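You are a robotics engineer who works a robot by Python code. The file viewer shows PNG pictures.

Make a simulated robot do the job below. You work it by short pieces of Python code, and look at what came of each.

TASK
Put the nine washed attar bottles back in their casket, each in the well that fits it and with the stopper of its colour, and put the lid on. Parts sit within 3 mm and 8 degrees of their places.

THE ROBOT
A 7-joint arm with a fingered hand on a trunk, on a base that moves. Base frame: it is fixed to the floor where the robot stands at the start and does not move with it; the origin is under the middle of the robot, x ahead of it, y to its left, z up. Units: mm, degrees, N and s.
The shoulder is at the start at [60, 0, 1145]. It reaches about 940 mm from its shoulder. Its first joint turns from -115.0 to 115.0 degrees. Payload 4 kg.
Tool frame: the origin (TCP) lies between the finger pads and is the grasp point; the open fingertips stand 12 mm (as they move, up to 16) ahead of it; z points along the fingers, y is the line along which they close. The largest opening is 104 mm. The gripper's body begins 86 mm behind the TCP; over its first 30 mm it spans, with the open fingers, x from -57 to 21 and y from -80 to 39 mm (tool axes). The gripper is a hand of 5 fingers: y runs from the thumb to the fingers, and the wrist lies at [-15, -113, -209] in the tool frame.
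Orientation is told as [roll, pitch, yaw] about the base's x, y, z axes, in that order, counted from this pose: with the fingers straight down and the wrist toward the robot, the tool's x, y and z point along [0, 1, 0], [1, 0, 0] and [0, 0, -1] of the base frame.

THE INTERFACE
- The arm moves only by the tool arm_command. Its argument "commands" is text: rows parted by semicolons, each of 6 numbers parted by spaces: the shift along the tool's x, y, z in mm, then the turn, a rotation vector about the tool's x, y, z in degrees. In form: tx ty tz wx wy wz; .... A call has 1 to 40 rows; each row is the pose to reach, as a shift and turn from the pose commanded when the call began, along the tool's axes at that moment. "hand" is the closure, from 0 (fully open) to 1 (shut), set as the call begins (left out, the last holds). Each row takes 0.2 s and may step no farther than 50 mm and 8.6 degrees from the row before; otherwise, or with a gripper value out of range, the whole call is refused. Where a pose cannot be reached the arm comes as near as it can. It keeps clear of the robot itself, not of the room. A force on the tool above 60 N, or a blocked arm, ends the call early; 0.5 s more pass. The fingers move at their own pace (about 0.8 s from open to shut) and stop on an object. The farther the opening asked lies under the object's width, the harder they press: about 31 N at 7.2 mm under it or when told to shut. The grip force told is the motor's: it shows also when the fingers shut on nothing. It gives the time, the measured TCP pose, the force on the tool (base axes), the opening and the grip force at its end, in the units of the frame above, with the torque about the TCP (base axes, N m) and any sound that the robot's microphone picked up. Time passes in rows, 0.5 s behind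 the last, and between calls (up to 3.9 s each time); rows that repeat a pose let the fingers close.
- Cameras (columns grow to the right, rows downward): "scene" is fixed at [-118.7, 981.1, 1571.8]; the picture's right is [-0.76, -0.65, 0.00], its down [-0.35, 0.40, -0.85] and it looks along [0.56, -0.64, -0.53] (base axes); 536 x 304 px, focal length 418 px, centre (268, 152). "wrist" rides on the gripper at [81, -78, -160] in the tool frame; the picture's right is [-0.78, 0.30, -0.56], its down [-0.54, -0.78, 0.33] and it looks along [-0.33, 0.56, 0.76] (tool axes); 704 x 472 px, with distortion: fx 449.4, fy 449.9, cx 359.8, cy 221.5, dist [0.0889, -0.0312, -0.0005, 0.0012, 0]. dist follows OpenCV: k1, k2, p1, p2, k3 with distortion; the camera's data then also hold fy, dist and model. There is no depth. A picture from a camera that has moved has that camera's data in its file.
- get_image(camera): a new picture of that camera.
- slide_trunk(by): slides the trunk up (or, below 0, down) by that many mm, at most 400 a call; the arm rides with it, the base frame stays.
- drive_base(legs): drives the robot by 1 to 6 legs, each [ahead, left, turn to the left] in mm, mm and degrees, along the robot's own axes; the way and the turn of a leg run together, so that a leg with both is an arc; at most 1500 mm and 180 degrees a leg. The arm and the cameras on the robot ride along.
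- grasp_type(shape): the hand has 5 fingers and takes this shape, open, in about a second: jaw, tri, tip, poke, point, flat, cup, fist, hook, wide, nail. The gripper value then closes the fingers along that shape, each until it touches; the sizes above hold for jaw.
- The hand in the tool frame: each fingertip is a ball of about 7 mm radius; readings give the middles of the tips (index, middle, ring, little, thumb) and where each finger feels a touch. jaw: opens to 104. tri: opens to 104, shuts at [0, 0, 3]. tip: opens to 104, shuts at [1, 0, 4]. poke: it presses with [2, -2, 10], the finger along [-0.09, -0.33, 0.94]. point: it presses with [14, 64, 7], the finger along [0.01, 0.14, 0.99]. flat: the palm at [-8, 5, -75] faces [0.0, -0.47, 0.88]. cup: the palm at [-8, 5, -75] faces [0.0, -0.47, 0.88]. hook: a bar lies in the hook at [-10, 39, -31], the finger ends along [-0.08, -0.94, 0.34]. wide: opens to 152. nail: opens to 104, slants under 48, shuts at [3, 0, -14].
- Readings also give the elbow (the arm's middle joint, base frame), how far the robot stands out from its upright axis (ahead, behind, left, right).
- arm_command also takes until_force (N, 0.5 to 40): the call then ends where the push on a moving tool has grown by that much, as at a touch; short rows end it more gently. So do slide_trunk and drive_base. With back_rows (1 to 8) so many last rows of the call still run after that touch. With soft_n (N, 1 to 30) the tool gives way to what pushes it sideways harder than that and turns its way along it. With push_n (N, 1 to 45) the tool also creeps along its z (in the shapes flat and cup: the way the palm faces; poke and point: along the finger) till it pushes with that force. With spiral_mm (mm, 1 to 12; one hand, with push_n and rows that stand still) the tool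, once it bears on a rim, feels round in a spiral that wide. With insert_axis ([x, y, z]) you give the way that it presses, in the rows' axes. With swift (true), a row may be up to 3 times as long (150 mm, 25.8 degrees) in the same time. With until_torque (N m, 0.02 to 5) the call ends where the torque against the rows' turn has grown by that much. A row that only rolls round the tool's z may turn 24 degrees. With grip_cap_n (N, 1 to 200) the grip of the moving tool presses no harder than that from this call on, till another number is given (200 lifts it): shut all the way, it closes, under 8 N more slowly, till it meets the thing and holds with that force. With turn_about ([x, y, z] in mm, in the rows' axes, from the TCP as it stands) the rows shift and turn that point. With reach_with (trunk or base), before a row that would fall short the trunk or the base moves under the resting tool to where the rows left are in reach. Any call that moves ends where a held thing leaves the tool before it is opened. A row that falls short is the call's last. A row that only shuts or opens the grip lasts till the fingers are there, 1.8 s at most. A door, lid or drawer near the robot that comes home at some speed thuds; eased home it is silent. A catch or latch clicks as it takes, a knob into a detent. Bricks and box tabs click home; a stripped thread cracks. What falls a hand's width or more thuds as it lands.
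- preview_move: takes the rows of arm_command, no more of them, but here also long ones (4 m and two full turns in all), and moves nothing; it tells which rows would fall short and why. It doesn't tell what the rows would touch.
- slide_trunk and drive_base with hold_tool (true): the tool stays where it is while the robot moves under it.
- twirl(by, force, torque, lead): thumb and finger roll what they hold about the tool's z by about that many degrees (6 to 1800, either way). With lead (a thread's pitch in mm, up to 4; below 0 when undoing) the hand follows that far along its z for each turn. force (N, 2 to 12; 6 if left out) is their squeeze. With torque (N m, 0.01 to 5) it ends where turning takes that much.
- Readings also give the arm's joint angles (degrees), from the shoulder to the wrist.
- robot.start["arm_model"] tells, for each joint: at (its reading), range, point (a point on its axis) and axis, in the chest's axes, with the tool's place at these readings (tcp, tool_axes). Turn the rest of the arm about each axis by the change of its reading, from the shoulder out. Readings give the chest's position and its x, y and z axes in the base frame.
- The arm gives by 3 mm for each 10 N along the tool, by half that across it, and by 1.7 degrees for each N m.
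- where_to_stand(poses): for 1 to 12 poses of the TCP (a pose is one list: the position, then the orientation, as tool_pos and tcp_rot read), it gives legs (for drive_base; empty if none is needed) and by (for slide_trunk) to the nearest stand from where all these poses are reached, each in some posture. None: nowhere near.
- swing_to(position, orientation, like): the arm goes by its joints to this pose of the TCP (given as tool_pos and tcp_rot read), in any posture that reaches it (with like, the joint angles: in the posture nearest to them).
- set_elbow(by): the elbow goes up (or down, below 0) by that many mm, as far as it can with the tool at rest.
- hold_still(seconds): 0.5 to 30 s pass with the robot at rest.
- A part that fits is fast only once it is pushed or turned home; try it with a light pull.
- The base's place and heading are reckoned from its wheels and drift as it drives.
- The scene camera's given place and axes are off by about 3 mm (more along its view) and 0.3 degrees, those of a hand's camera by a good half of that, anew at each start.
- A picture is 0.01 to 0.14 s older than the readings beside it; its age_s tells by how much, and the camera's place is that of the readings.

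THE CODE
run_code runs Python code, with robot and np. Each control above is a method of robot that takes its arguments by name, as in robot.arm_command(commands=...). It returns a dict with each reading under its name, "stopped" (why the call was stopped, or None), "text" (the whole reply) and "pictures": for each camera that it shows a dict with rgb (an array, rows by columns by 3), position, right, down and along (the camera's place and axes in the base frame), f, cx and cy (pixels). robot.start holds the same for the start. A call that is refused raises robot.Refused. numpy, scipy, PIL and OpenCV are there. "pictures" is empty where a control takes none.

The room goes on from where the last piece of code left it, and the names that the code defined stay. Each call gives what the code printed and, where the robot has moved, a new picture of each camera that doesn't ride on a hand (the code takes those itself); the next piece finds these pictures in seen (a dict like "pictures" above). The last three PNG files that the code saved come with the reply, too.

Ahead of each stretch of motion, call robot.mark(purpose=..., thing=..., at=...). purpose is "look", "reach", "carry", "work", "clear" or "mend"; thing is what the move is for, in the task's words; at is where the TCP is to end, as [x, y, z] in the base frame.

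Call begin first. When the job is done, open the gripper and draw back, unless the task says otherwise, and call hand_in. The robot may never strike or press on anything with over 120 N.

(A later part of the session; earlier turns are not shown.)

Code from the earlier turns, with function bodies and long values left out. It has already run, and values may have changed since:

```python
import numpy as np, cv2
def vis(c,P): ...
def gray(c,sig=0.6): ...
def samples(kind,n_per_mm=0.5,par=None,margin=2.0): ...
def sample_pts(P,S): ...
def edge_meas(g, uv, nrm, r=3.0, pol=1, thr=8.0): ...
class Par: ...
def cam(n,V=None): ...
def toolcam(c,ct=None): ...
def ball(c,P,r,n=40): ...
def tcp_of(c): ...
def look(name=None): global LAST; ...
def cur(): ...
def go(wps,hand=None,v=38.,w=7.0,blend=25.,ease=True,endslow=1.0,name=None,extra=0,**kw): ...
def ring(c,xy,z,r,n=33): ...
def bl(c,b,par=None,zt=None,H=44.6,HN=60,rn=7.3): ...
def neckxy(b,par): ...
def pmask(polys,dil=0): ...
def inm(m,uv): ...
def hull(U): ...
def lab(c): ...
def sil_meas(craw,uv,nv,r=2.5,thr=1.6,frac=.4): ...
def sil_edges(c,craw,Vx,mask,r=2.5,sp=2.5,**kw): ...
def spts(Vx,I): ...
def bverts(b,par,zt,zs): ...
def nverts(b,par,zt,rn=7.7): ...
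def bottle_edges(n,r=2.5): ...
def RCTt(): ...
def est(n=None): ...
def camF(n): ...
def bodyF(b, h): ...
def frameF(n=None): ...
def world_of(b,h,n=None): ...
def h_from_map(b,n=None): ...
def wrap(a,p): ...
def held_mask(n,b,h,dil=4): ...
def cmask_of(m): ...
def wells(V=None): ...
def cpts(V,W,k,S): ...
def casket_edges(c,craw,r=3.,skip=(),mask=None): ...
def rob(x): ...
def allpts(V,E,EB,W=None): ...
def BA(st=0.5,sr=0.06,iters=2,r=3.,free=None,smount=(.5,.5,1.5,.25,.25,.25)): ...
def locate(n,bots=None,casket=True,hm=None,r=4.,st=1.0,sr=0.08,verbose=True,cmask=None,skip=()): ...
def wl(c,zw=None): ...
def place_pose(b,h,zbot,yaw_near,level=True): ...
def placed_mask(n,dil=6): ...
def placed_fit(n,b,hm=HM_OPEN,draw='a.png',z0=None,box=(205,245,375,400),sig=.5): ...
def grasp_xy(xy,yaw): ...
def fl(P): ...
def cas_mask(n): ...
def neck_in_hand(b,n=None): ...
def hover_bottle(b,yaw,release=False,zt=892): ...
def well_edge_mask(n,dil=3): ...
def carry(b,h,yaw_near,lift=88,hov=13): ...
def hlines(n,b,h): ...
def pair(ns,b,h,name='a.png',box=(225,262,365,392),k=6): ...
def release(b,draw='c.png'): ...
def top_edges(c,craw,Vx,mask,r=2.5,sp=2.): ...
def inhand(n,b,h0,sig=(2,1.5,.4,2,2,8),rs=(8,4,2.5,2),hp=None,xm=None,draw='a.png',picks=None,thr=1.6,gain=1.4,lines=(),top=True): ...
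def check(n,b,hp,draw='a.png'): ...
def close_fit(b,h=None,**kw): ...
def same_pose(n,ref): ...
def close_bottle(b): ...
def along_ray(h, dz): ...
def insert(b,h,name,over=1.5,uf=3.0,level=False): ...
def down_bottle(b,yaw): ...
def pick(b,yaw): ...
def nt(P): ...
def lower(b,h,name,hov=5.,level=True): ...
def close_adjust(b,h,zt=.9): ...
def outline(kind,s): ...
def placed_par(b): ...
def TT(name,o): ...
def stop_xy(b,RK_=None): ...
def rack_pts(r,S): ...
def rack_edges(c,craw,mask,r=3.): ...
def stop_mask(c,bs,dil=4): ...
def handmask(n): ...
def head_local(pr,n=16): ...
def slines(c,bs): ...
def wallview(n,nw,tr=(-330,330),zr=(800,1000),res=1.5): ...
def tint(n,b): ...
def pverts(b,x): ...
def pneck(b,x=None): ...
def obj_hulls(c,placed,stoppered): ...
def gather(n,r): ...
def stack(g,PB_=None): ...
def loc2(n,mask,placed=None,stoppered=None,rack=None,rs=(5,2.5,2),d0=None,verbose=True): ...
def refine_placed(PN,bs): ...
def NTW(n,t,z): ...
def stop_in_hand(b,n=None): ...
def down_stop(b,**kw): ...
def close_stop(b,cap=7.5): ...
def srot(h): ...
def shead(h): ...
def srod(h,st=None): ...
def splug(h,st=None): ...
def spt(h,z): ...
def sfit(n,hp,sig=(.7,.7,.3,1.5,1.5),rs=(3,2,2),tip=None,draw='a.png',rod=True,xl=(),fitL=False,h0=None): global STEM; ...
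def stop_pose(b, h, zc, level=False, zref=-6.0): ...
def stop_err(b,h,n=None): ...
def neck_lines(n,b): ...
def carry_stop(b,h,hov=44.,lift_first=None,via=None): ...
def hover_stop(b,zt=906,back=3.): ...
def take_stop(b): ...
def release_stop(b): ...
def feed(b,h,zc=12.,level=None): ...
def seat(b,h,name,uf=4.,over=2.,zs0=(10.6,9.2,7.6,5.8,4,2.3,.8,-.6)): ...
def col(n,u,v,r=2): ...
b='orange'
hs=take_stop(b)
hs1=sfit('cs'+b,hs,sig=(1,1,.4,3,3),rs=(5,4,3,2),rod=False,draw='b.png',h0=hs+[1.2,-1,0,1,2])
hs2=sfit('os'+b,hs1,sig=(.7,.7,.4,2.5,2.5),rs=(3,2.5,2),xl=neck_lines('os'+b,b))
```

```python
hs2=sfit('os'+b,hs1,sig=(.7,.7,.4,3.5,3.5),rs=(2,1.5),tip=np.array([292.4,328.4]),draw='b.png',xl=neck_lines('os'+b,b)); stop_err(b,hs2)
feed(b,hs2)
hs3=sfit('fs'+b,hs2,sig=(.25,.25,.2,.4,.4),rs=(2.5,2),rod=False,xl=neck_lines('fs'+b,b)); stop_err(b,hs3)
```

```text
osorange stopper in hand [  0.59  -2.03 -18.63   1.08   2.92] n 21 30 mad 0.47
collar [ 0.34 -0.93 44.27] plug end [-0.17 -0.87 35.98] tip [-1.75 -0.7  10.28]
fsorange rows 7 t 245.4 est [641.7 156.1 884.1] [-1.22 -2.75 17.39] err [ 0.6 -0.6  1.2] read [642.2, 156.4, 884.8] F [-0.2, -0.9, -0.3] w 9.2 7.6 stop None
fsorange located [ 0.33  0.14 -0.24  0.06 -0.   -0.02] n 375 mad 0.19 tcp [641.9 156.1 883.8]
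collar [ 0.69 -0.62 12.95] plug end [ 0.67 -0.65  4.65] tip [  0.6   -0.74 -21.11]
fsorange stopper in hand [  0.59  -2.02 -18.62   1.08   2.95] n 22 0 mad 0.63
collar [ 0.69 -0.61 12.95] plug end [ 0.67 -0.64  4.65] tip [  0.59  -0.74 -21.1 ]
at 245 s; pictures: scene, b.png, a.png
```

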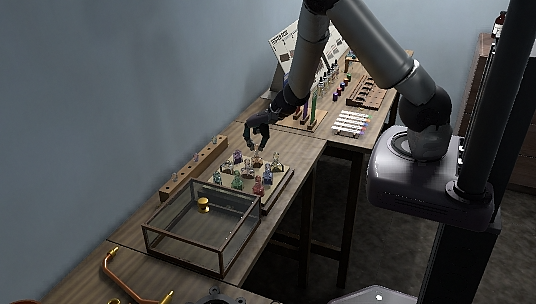

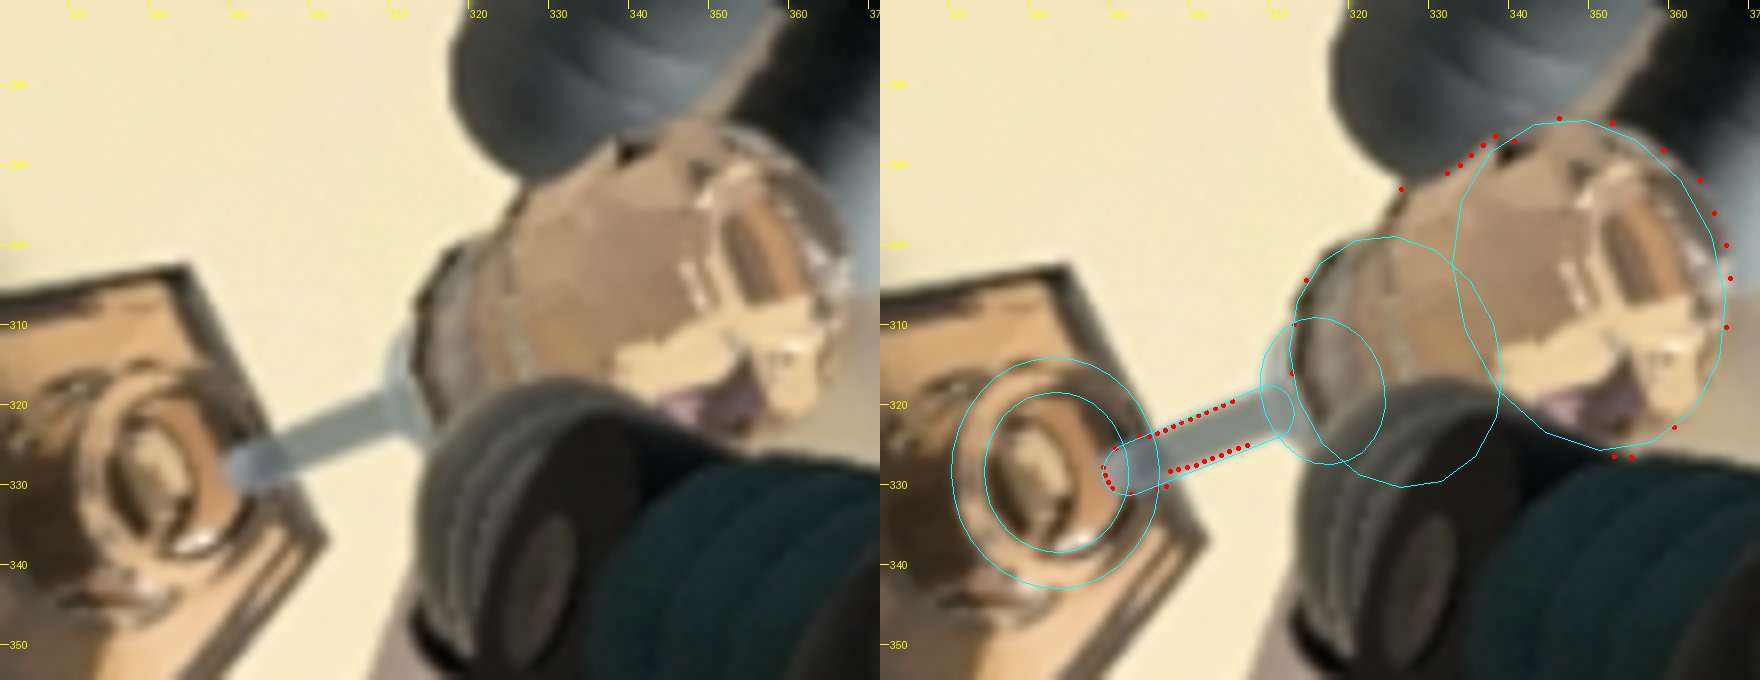

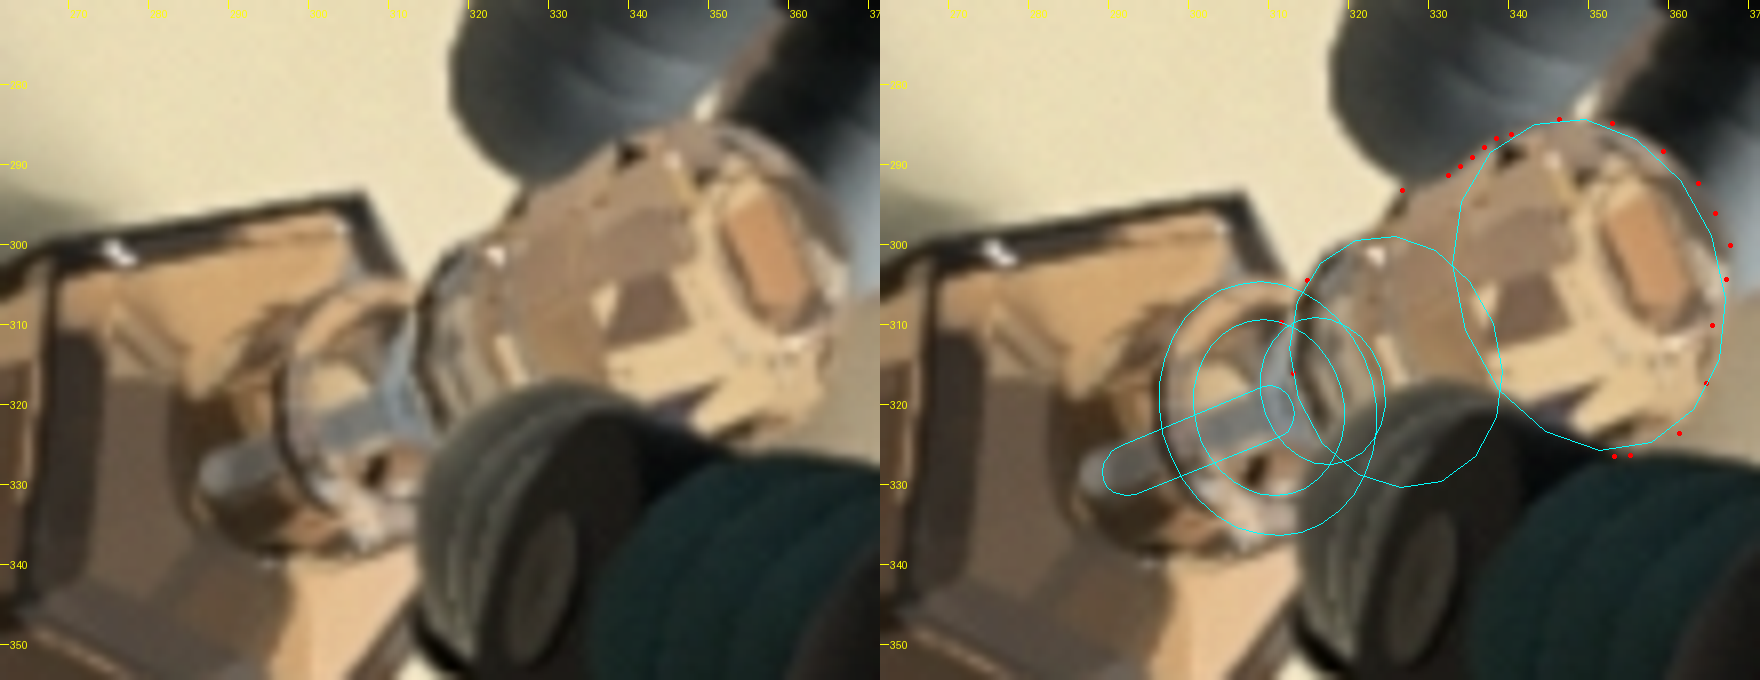

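```python
seat(b,hs3,'ss'+b)
```

```text
ssorange located [ 0.86 -0.51 -0.33  0.07  0.04 -0.01] n 360 mad 0.32 tcp [641.3 157.2 869.7]
t 247.7 stop None F [0.8, -0.4, 3.7] w 9.2 8.2 HEARD snap
collar [ 0.16  0.46 -1.11] plug end [ 0.15  0.43 -9.41] tip [  0.13   0.34 -35.17]
at 248 s; pictures: scene, a.png
```

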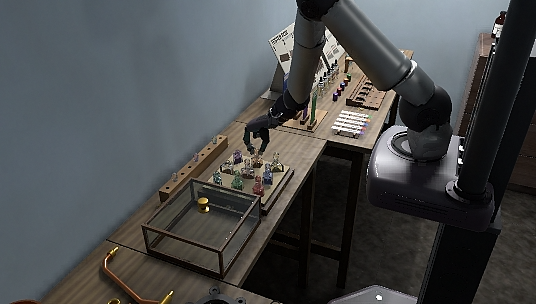

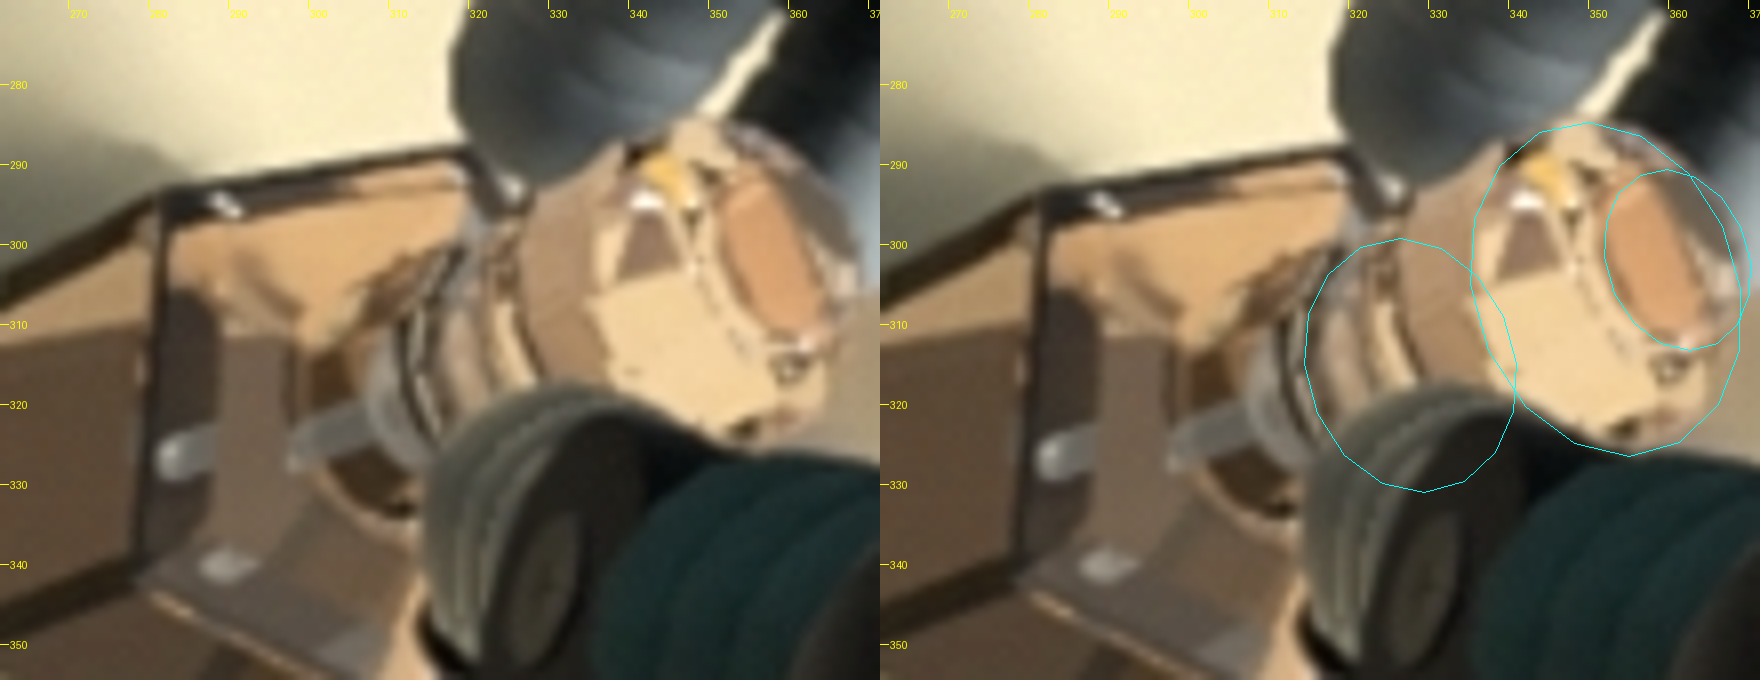

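```python
if release_stop('orange'): hover_stop('purple')
```

```text
rsorange located [ 0.87 -0.86  0.01  0.06 -0.03 -0.05] n 368 mad 0.29 tcp [641.2 157.4 868.1]
F [-0.1, 0.2, -0.4] w 28.1
hspurple rows 10 t 251.6 est [798.5 275.1 869.1] [-0.03  0.12 17.53] err [0.  1.  2.6] read [799.7, 276.2, 868.3] F [0.7, 0.0, 0.0] w 28.1 0.1 stop None
hspurple located [ 0.85 -0.92 -0.94  0.02 -0.02 -0.03] n 128 mad 0.24 tcp [799.3 274.1 868.2]
stopper in hand [  1.27   0.42 -43.62]
at 252 s; pictures: scene, b.png, a.png
```

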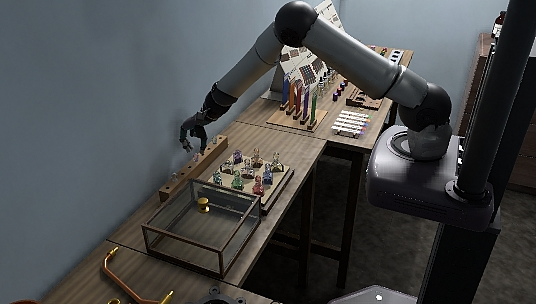

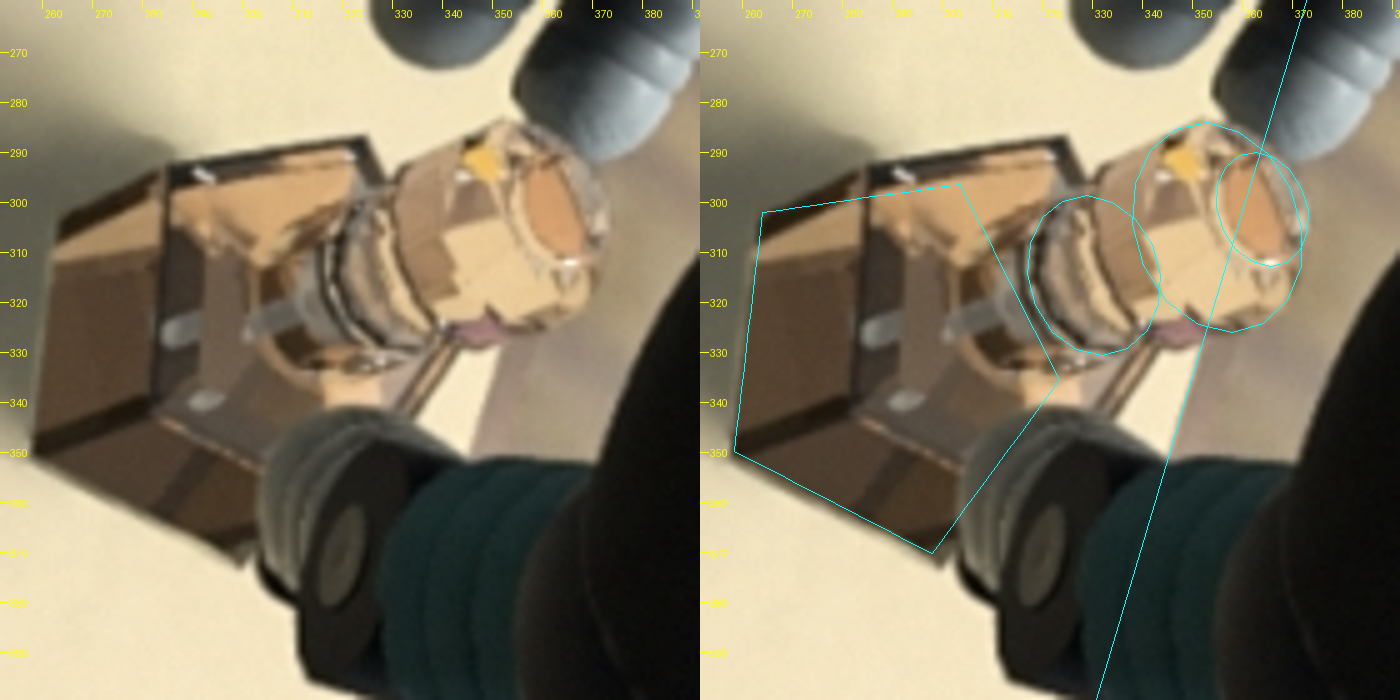

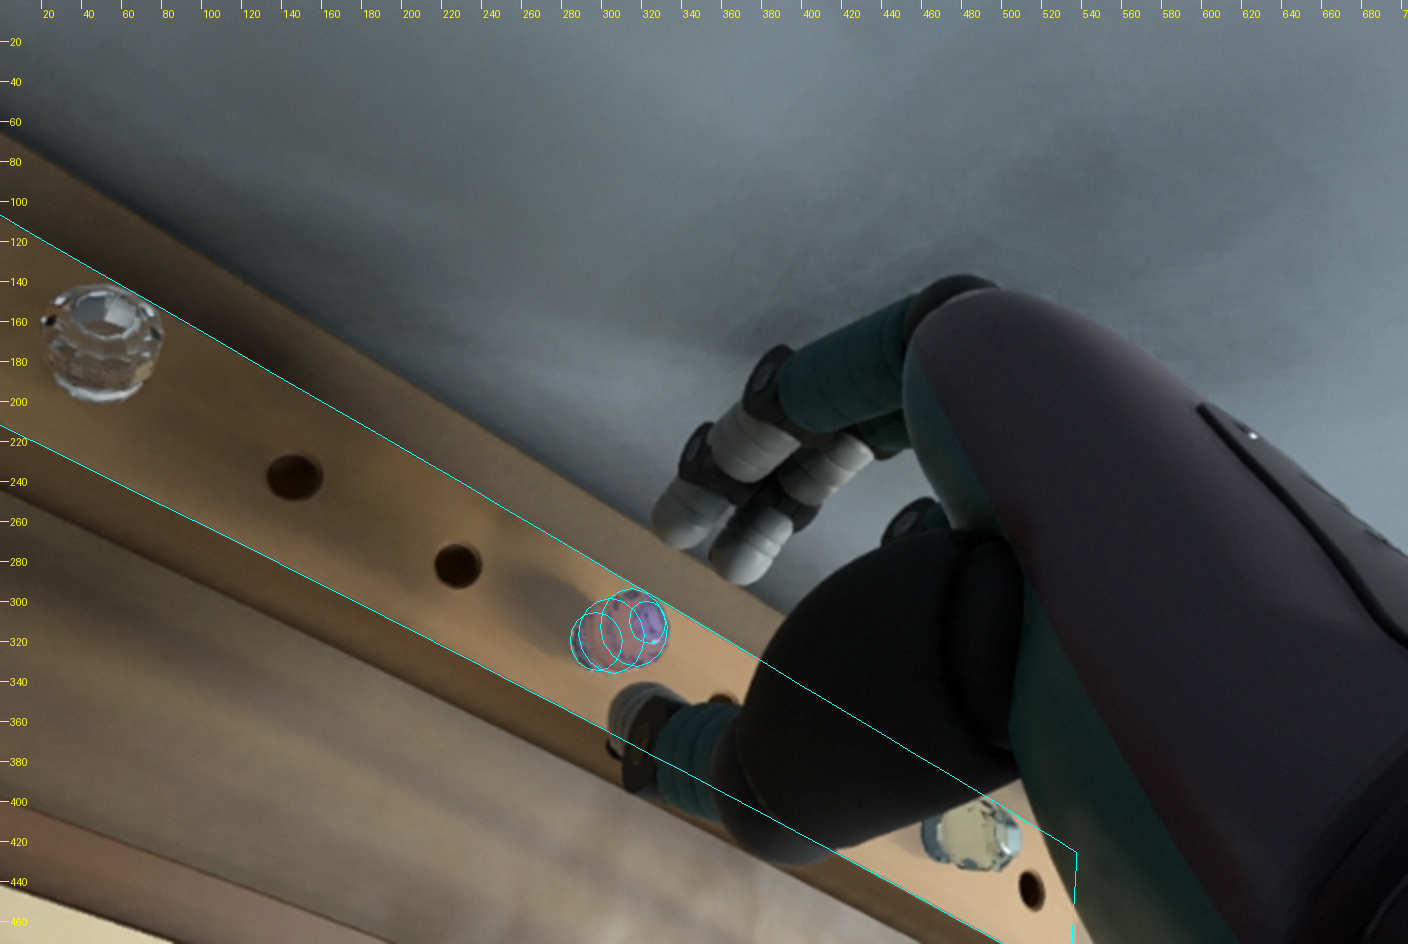

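```python
b='purple'; hs=take_stop(b)
```

```text
gspurple rows 4 t 252.9 est [799.5 275.6 840.6] [ 0.11 -0.1  17.15] err [-1.8  0.5 -1.9] read [800.8, 276.5, 840.8] F [0.3, 0.8, -0.4] w 28.1 0.0 stop None
gspurple located [ 1.86  0.13  0.42 -0.01 -0.02 -0.06] n 107 mad 0.31 tcp [801.4 275.7 841. ]
stopper in hand [ -1.3   -0.51 -16.47]
w 9.5 7.9 F [-1.0, -0.1, 0.3] [[4.4, 7.8, 4.0], [-4.9, 9.6, 3.5], None, None, [-1.3, -8.5, 2.6]] [[9.1, 12.5, 2.9], [-7.5, 13.2, 4.2], [-25.2, -6.7, -61.1], [-35.8, -7.6, -65.6], [0.0, -13.0, 3.4]]
[ -1.3   -0.51 -16.47   0.     0.  ]
at 255 s; pictures: scene, a.png
```

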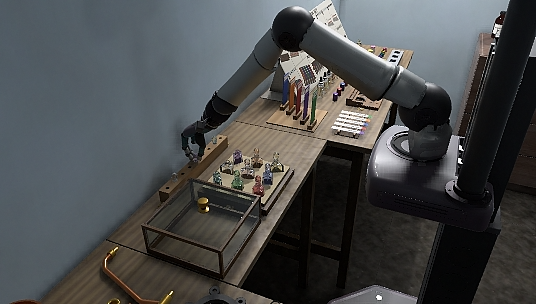

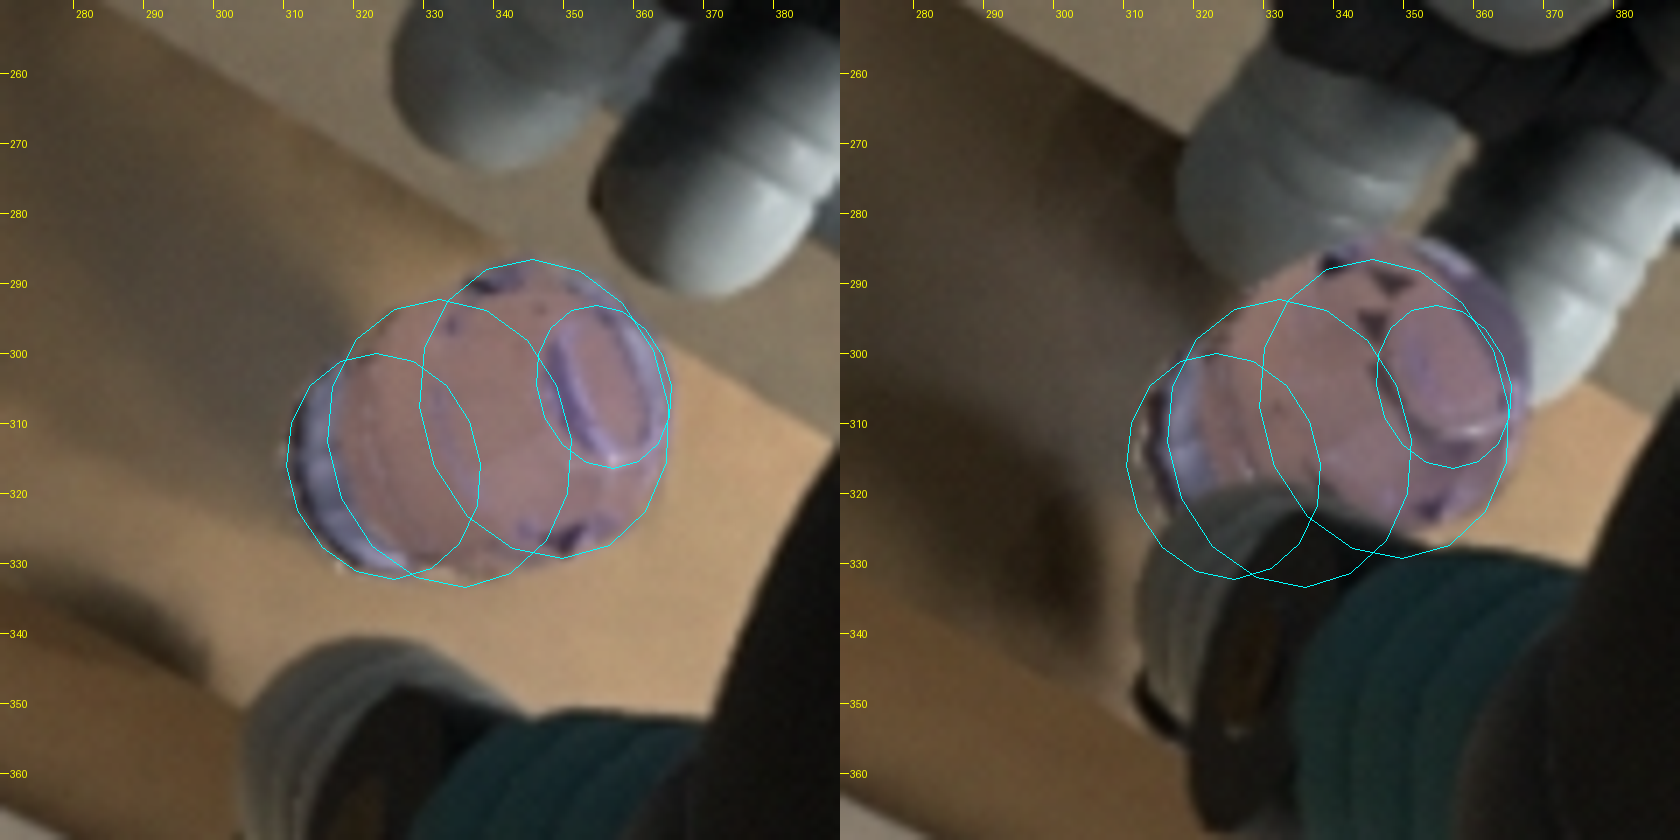

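```python
hs1=sfit('cs'+b,hs,sig=(1,1,.4,3,3),rs=(5,4,3,2),rod=False,draw=None,h0=hs+[1.,-.5,0,0,2])
carry_stop(b,hs1)
hs2=sfit('os'+b,hs1,sig=(.7,.7,.4,2.5,2.5),rs=(3,2.5,2),xl=neck_lines('os'+b,b)); stop_err(b,hs2)
```

```text
cspurple stopper in hand [  0.11  -1.03 -16.32  -0.01   3.2 ] n 23 0 mad 0.65
ospurple rows 10 t 257.2 est [708.8 174.6 911.4] [ 0.08 -0.09 17.26] err [-0.4 -1.8 -0.8] read [708.5, 175.1, 912.3] F [-0.2, -0.3, -0.2] w 9.4 7.3 stop None
ospurple located [ 0.78 -0.36  0.57 -0.02 -0.02 -0.07] n 317 mad 0.18 tcp [709.7 174.3 912. ]
ospurple stopper in hand [  0.55  -1.05 -16.27  -0.31   2.19] n 24 29 mad 0.5
collar [ 1.65 -1.71 43.77] plug end [ 1.38 -1.83 35.48] tip [ 0.52 -2.18  9.74]
at 257 s; pictures: scene, a.png
```

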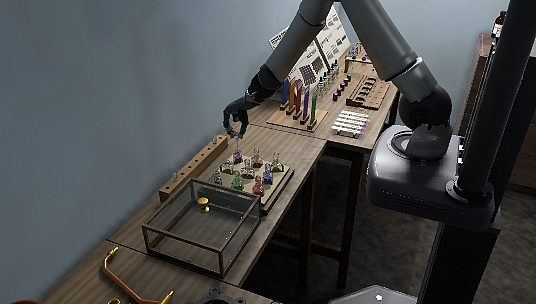

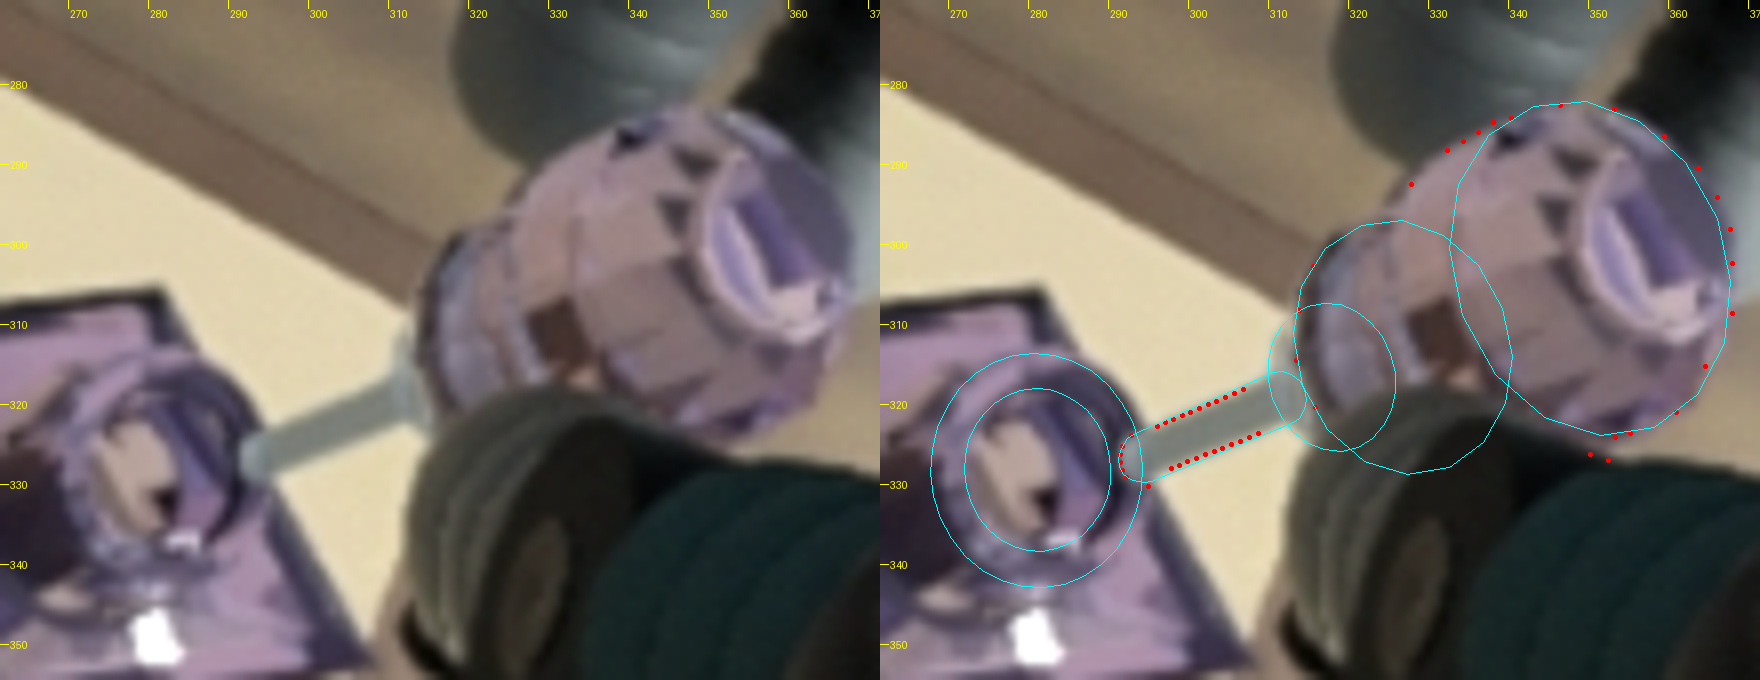

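```python
feed(b,hs2)
hs3=sfit('fs'+b,hs2,sig=(.25,.25,.2,.4,.4),rs=(2.5,2),rod=False,xl=neck_lines('fs'+b,b)); stop_err(b,hs3)
```

```text
fspurple rows 6 t 259.1 est [705.6 178.4 880.9] [-0.11 -2.2  17.78] err [-1.8  2.6  0.7] read [707.1, 177.3, 880.8] F [0.8, 0.5, 0.1] w 9.4 7.4 stop None
fspurple located [ 0.99 -1.57 -0.04  0.04  0.01 -0.04] n 242 mad 0.21 tcp [706.5 176.8 880.8]
collar [-0.93  0.86 12.61] plug end [-0.91  0.81  4.31] tip [ -0.86   0.64 -21.44]
fspurple stopper in hand [  0.57  -1.06 -16.26  -0.3    2.2 ] n 24 0 mad 0.37
collar [-0.91  0.86 12.62] plug end [-0.89  0.81  4.32] tip [ -0.85   0.64 -21.43]
at 259 s; pictures: scene, a.png
```

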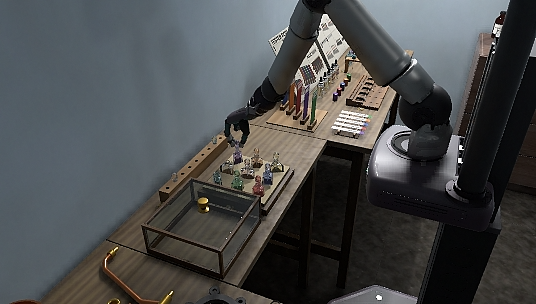

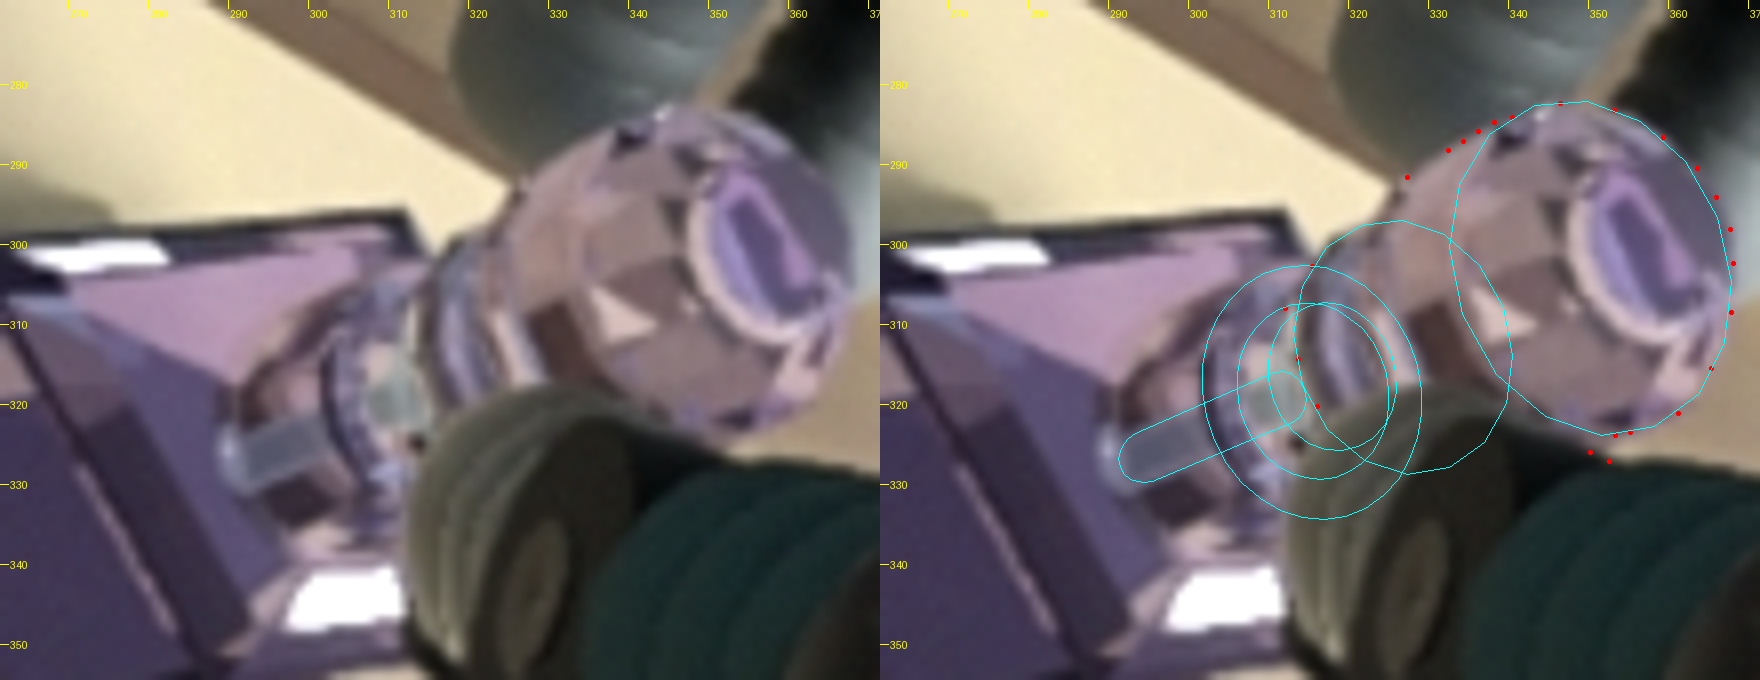

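```python
seat(b,hs3,'ss'+b)
```

```text
sspurple located [ 1.24 -0.33 -0.16 -0.03  0.   -0.02] n 262 mad 0.19 tcp [707.6 175.7 867.8]
t 261.6 stop None F [0.7, -0.8, 2.7] w 10.2 7.6 HEARD snap
collar [ 0.17 -0.16 -0.4 ] plug end [ 0.18 -0.21 -8.7 ] tip [  0.23  -0.36 -34.45]
at 262 s; pictures: scene, a.png
```

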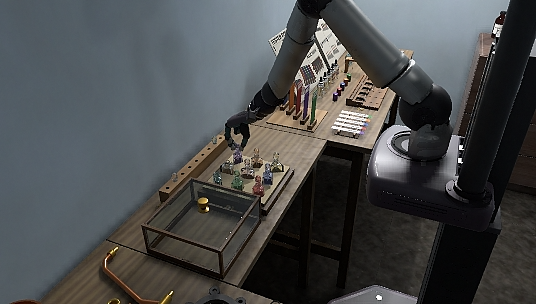

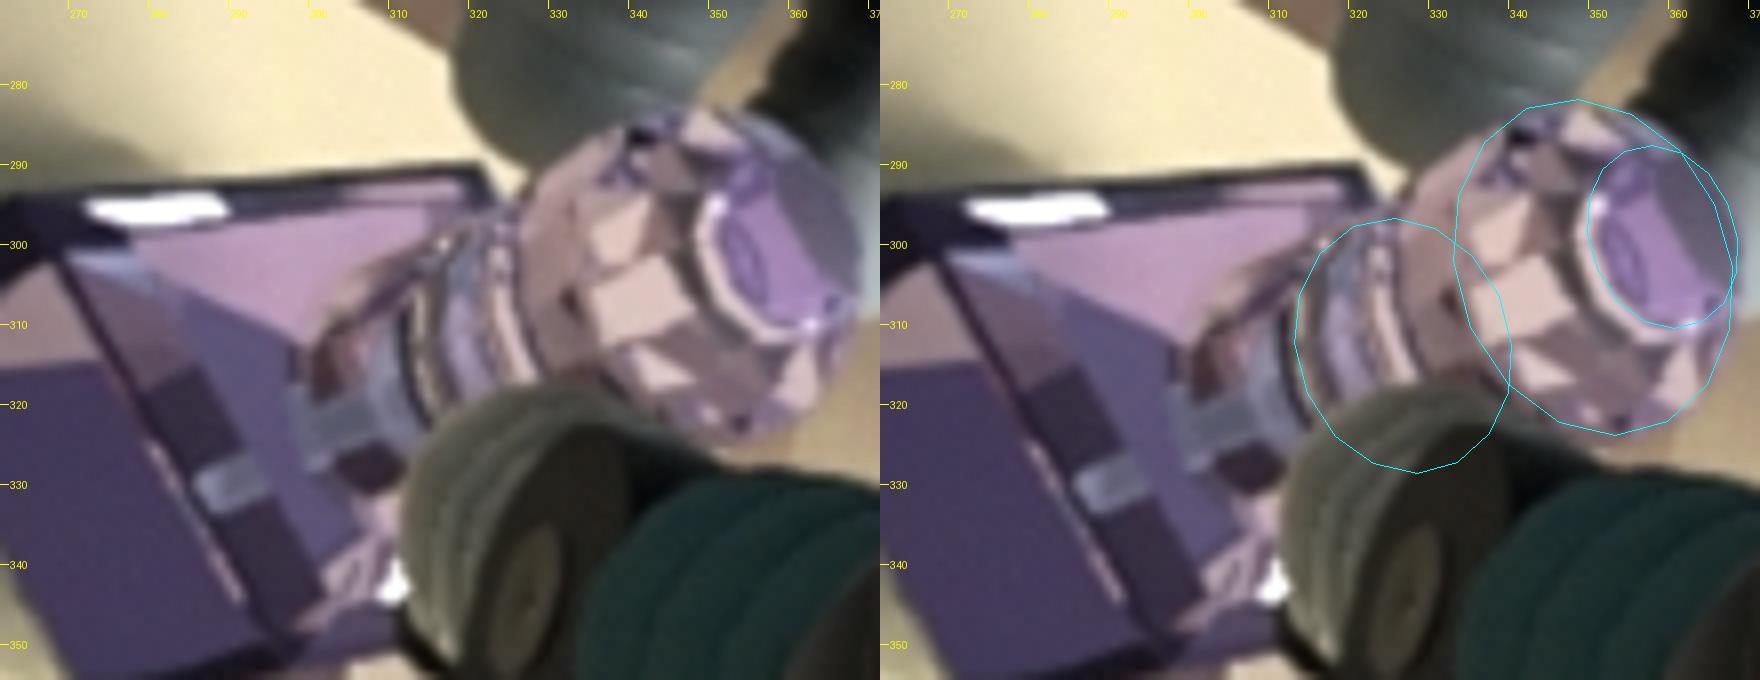

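```python
if release_stop('purple'): hover_stop('clear')
```

```text
rspurple located [ 0.53 -0.77 -0.46  0.02  0.01 -0.01] n 280 mad 0.2 tcp [707.1 175.4 866.6]
F [-0.3, 0.0, -0.1] w 29.1
hsclear rows 11 t 265.8 est [762.1 389.3 866.1] [-0.04 -0.12 17.31] err [-0.7  0.6 -0.3] read [763.5, 390.2, 867.2] F [0.5, 0.0, -0.2] w 29.1 0.0 stop None
hsclear located [ 1.99  0.07  0.79 -0.01 -0.03 -0.03] n 67 mad 0.28 tcp [764.2 389.4 867. ]
stopper in hand [  0.44  -0.06 -42.41]
at 266 s; pictures: scene, b.png, a.png
```

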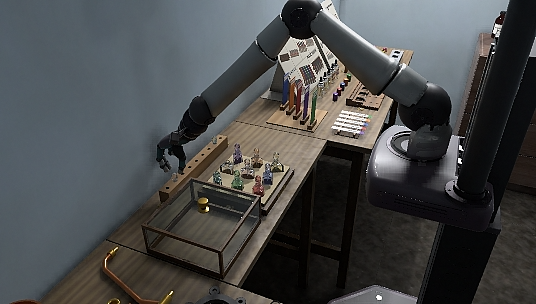

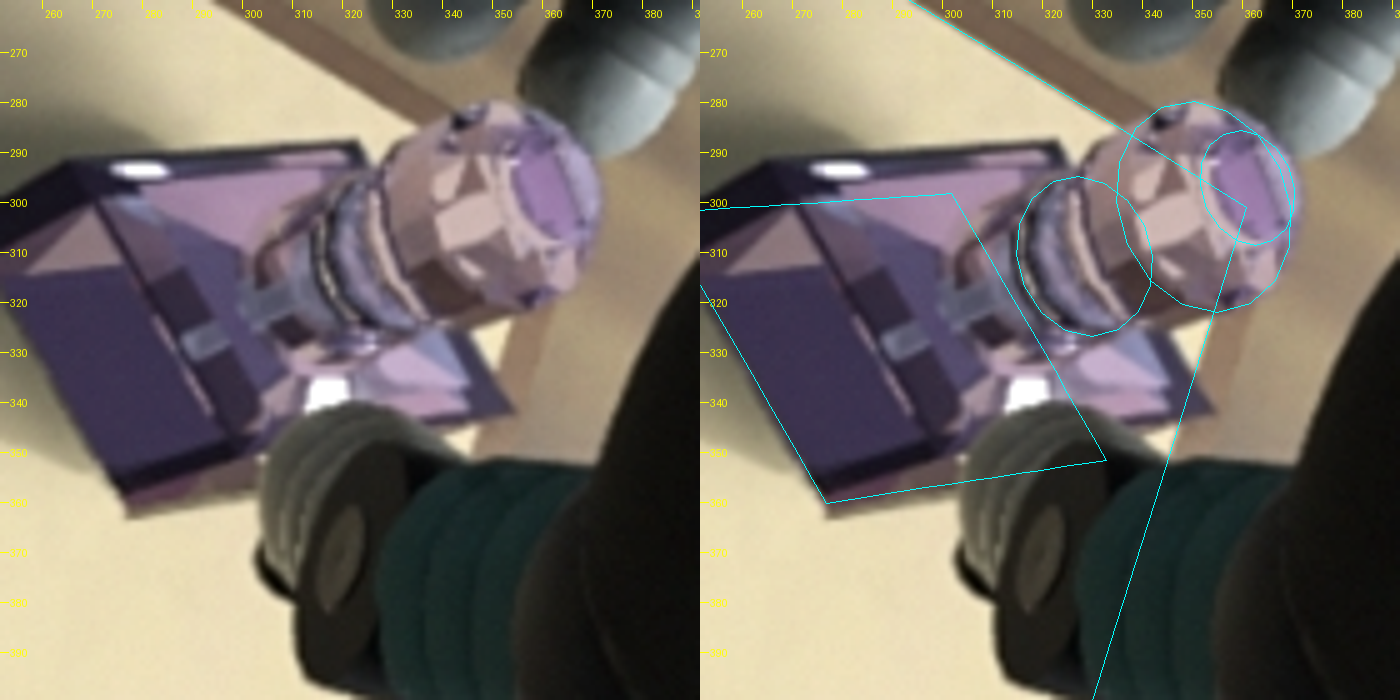

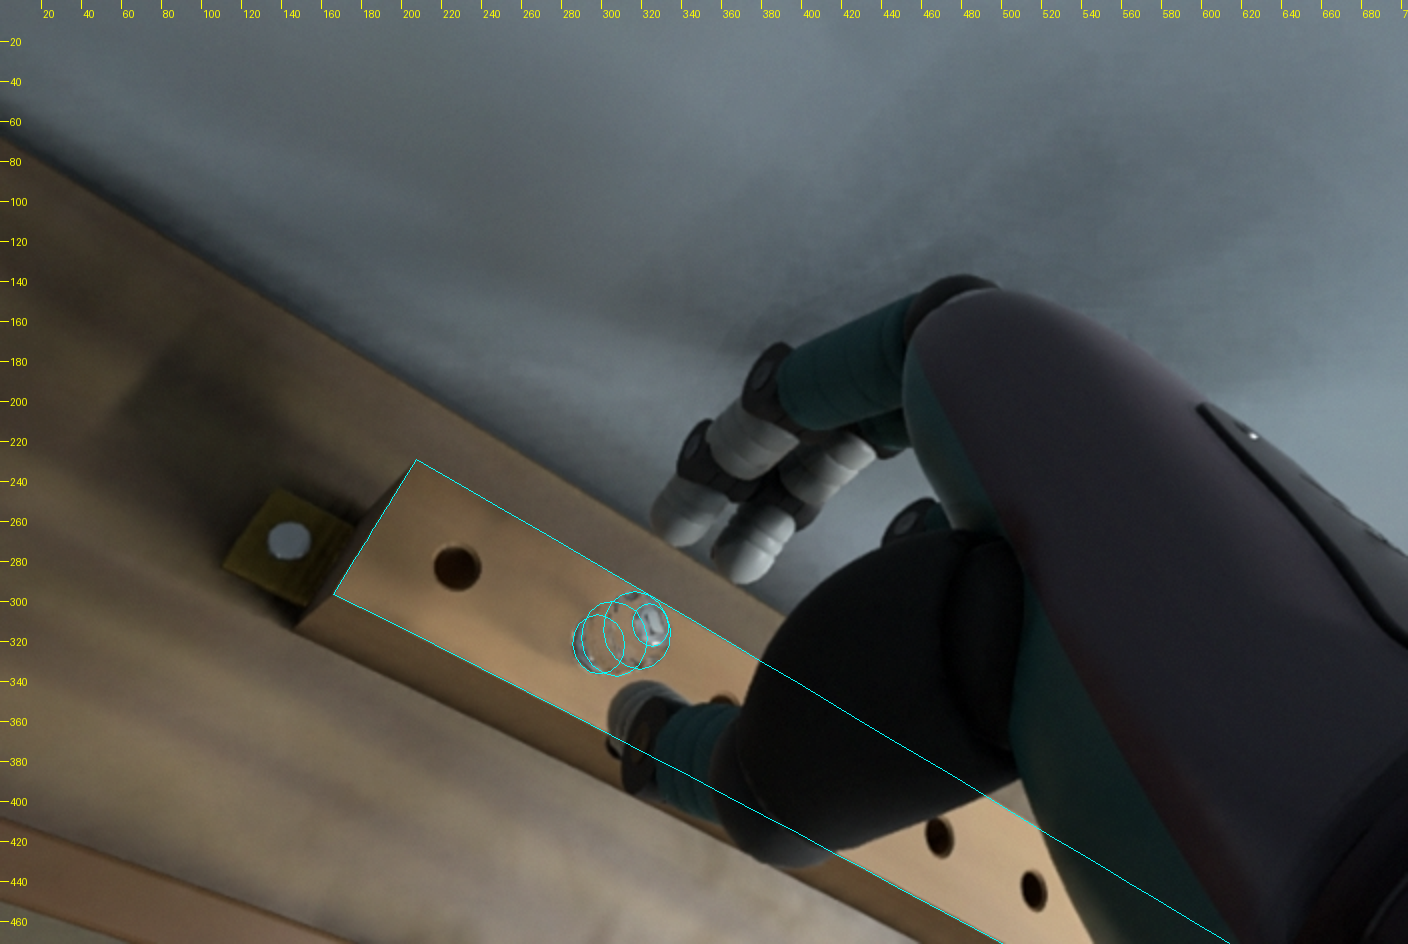

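```python
b='clear'; hs=take_stop(b)
```

```text
gsclear rows 4 t 267.1 est [764.5 391.5 841.3] [-0.05 -0.14 17.24] err [-1.2  1.9 -1.2] read [764.9, 391.0, 842.6] F [1.0, -1.0, -0.6] w 29.1 0.1 stop None
gsclear located [ 1.43 -0.76  0.15 -0.   -0.02 -0.01] n 51 mad 0.29 tcp [766.  390.7 841.5]
stopper in hand [ -1.62  -0.81 -16.89]
w 11.2 5.5 F [-1.3, 0.1, -0.2] [[5.2, 7.8, 3.9], [-4.4, 9.6, 3.8], None, None, [-1.4, -8.4, 3.3]] [[9.2, 11.1, 3.6], [-8.7, 12.9, 4.8], [-24.4, -6.5, -58.5], [-35.8, -7.7, -64.4], [0.9, -13.4, 2.7]]
[ -1.62  -0.81 -16.89   0.     0.  ]
at 269 s; pictures: scene, a.png
```

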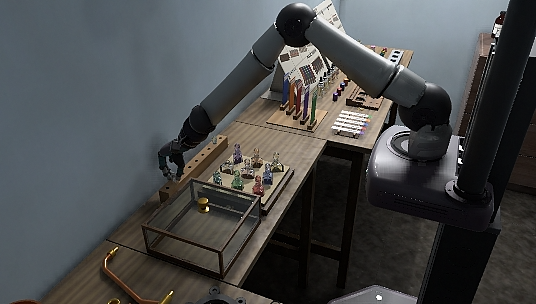

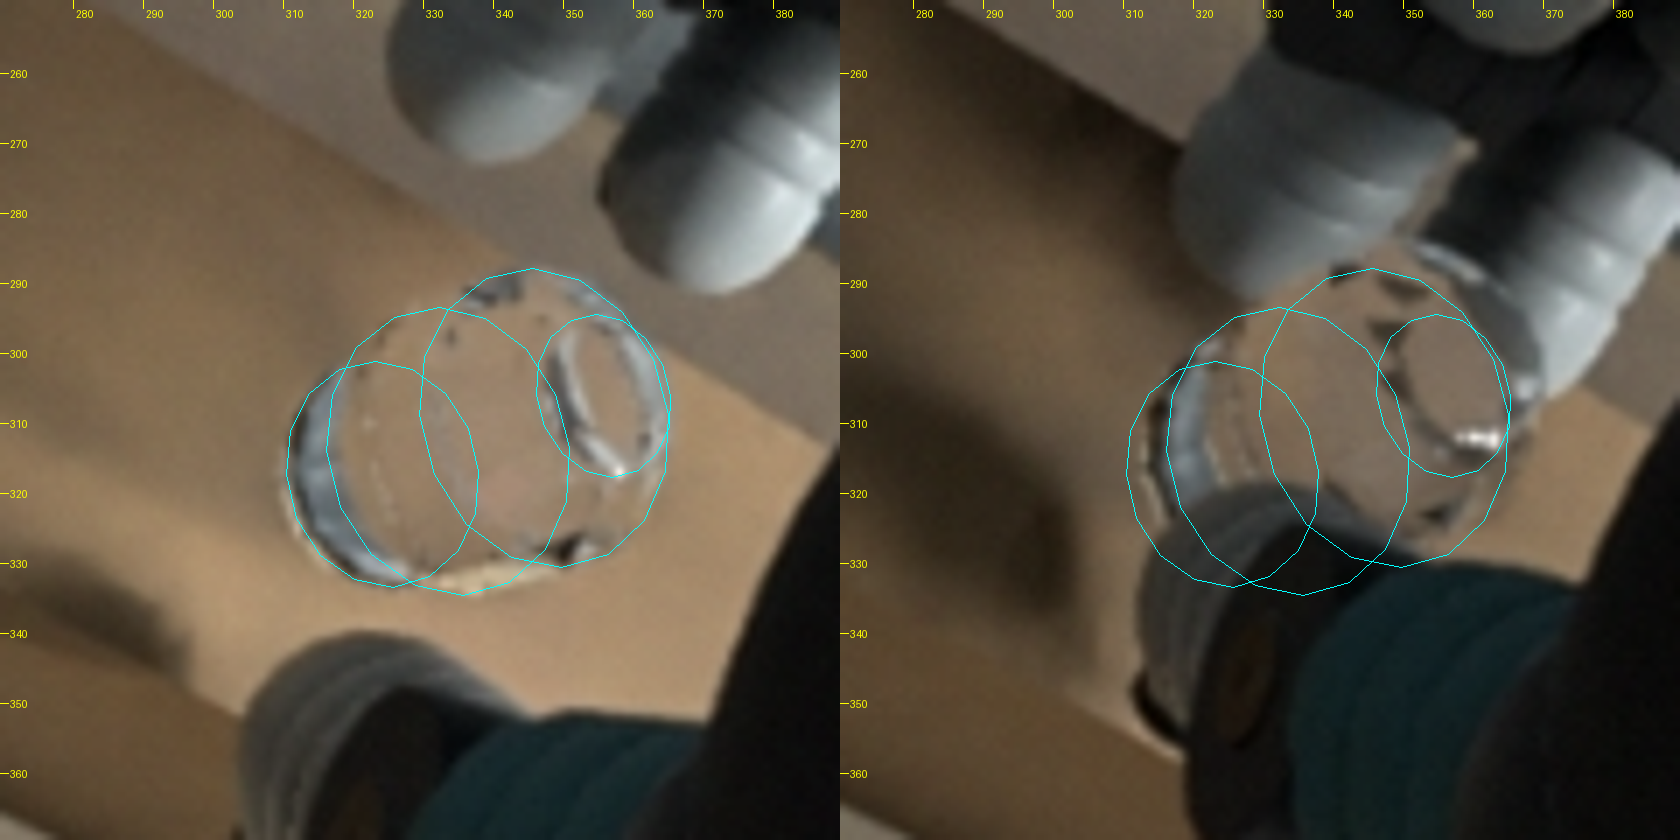

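```python
hs1=sfit('cs'+b,hs,sig=(1,1,.4,3,3),rs=(4,3,2),rod=False,draw=None,h0=hs+[1.4,-.8,0,1,3])
carry_stop(b,hs1)
hs2=sfit('os'+b,hs1,sig=(.7,.7,.4,2.5,2.5),rs=(3,2.5,2),xl=neck_lines('os'+b,b)); stop_err(b,hs2)
```

```text
csclear stopper in hand [ -0.25  -1.38 -16.73   2.63   3.4 ] n 20 0 mad 0.66
osclear rows 11 t 271.3 est [687.8 239.4 915.8] [ 0.25  0.45 17.27] err [-1.4 -1.3  1.5] read [689.0, 240.2, 915.6] F [0.4, -0.3, 0.1] w 8.8 7.4 stop None
osclear located [ 1.   -0.1  -0.64  0.01  0.   -0.06] n 316 mad 0.17 tcp [688.8 239.3 915.1]
osclear stopper in hand [ -0.42  -1.74 -16.7    0.96   3.91] n 19 34 mad 0.62
collar [ 0.41 -2.17 44.81] plug end [-0.25 -2.18 36.54] tip [-2.28 -2.23 10.87]
at 271 s; pictures: scene, a.png
```

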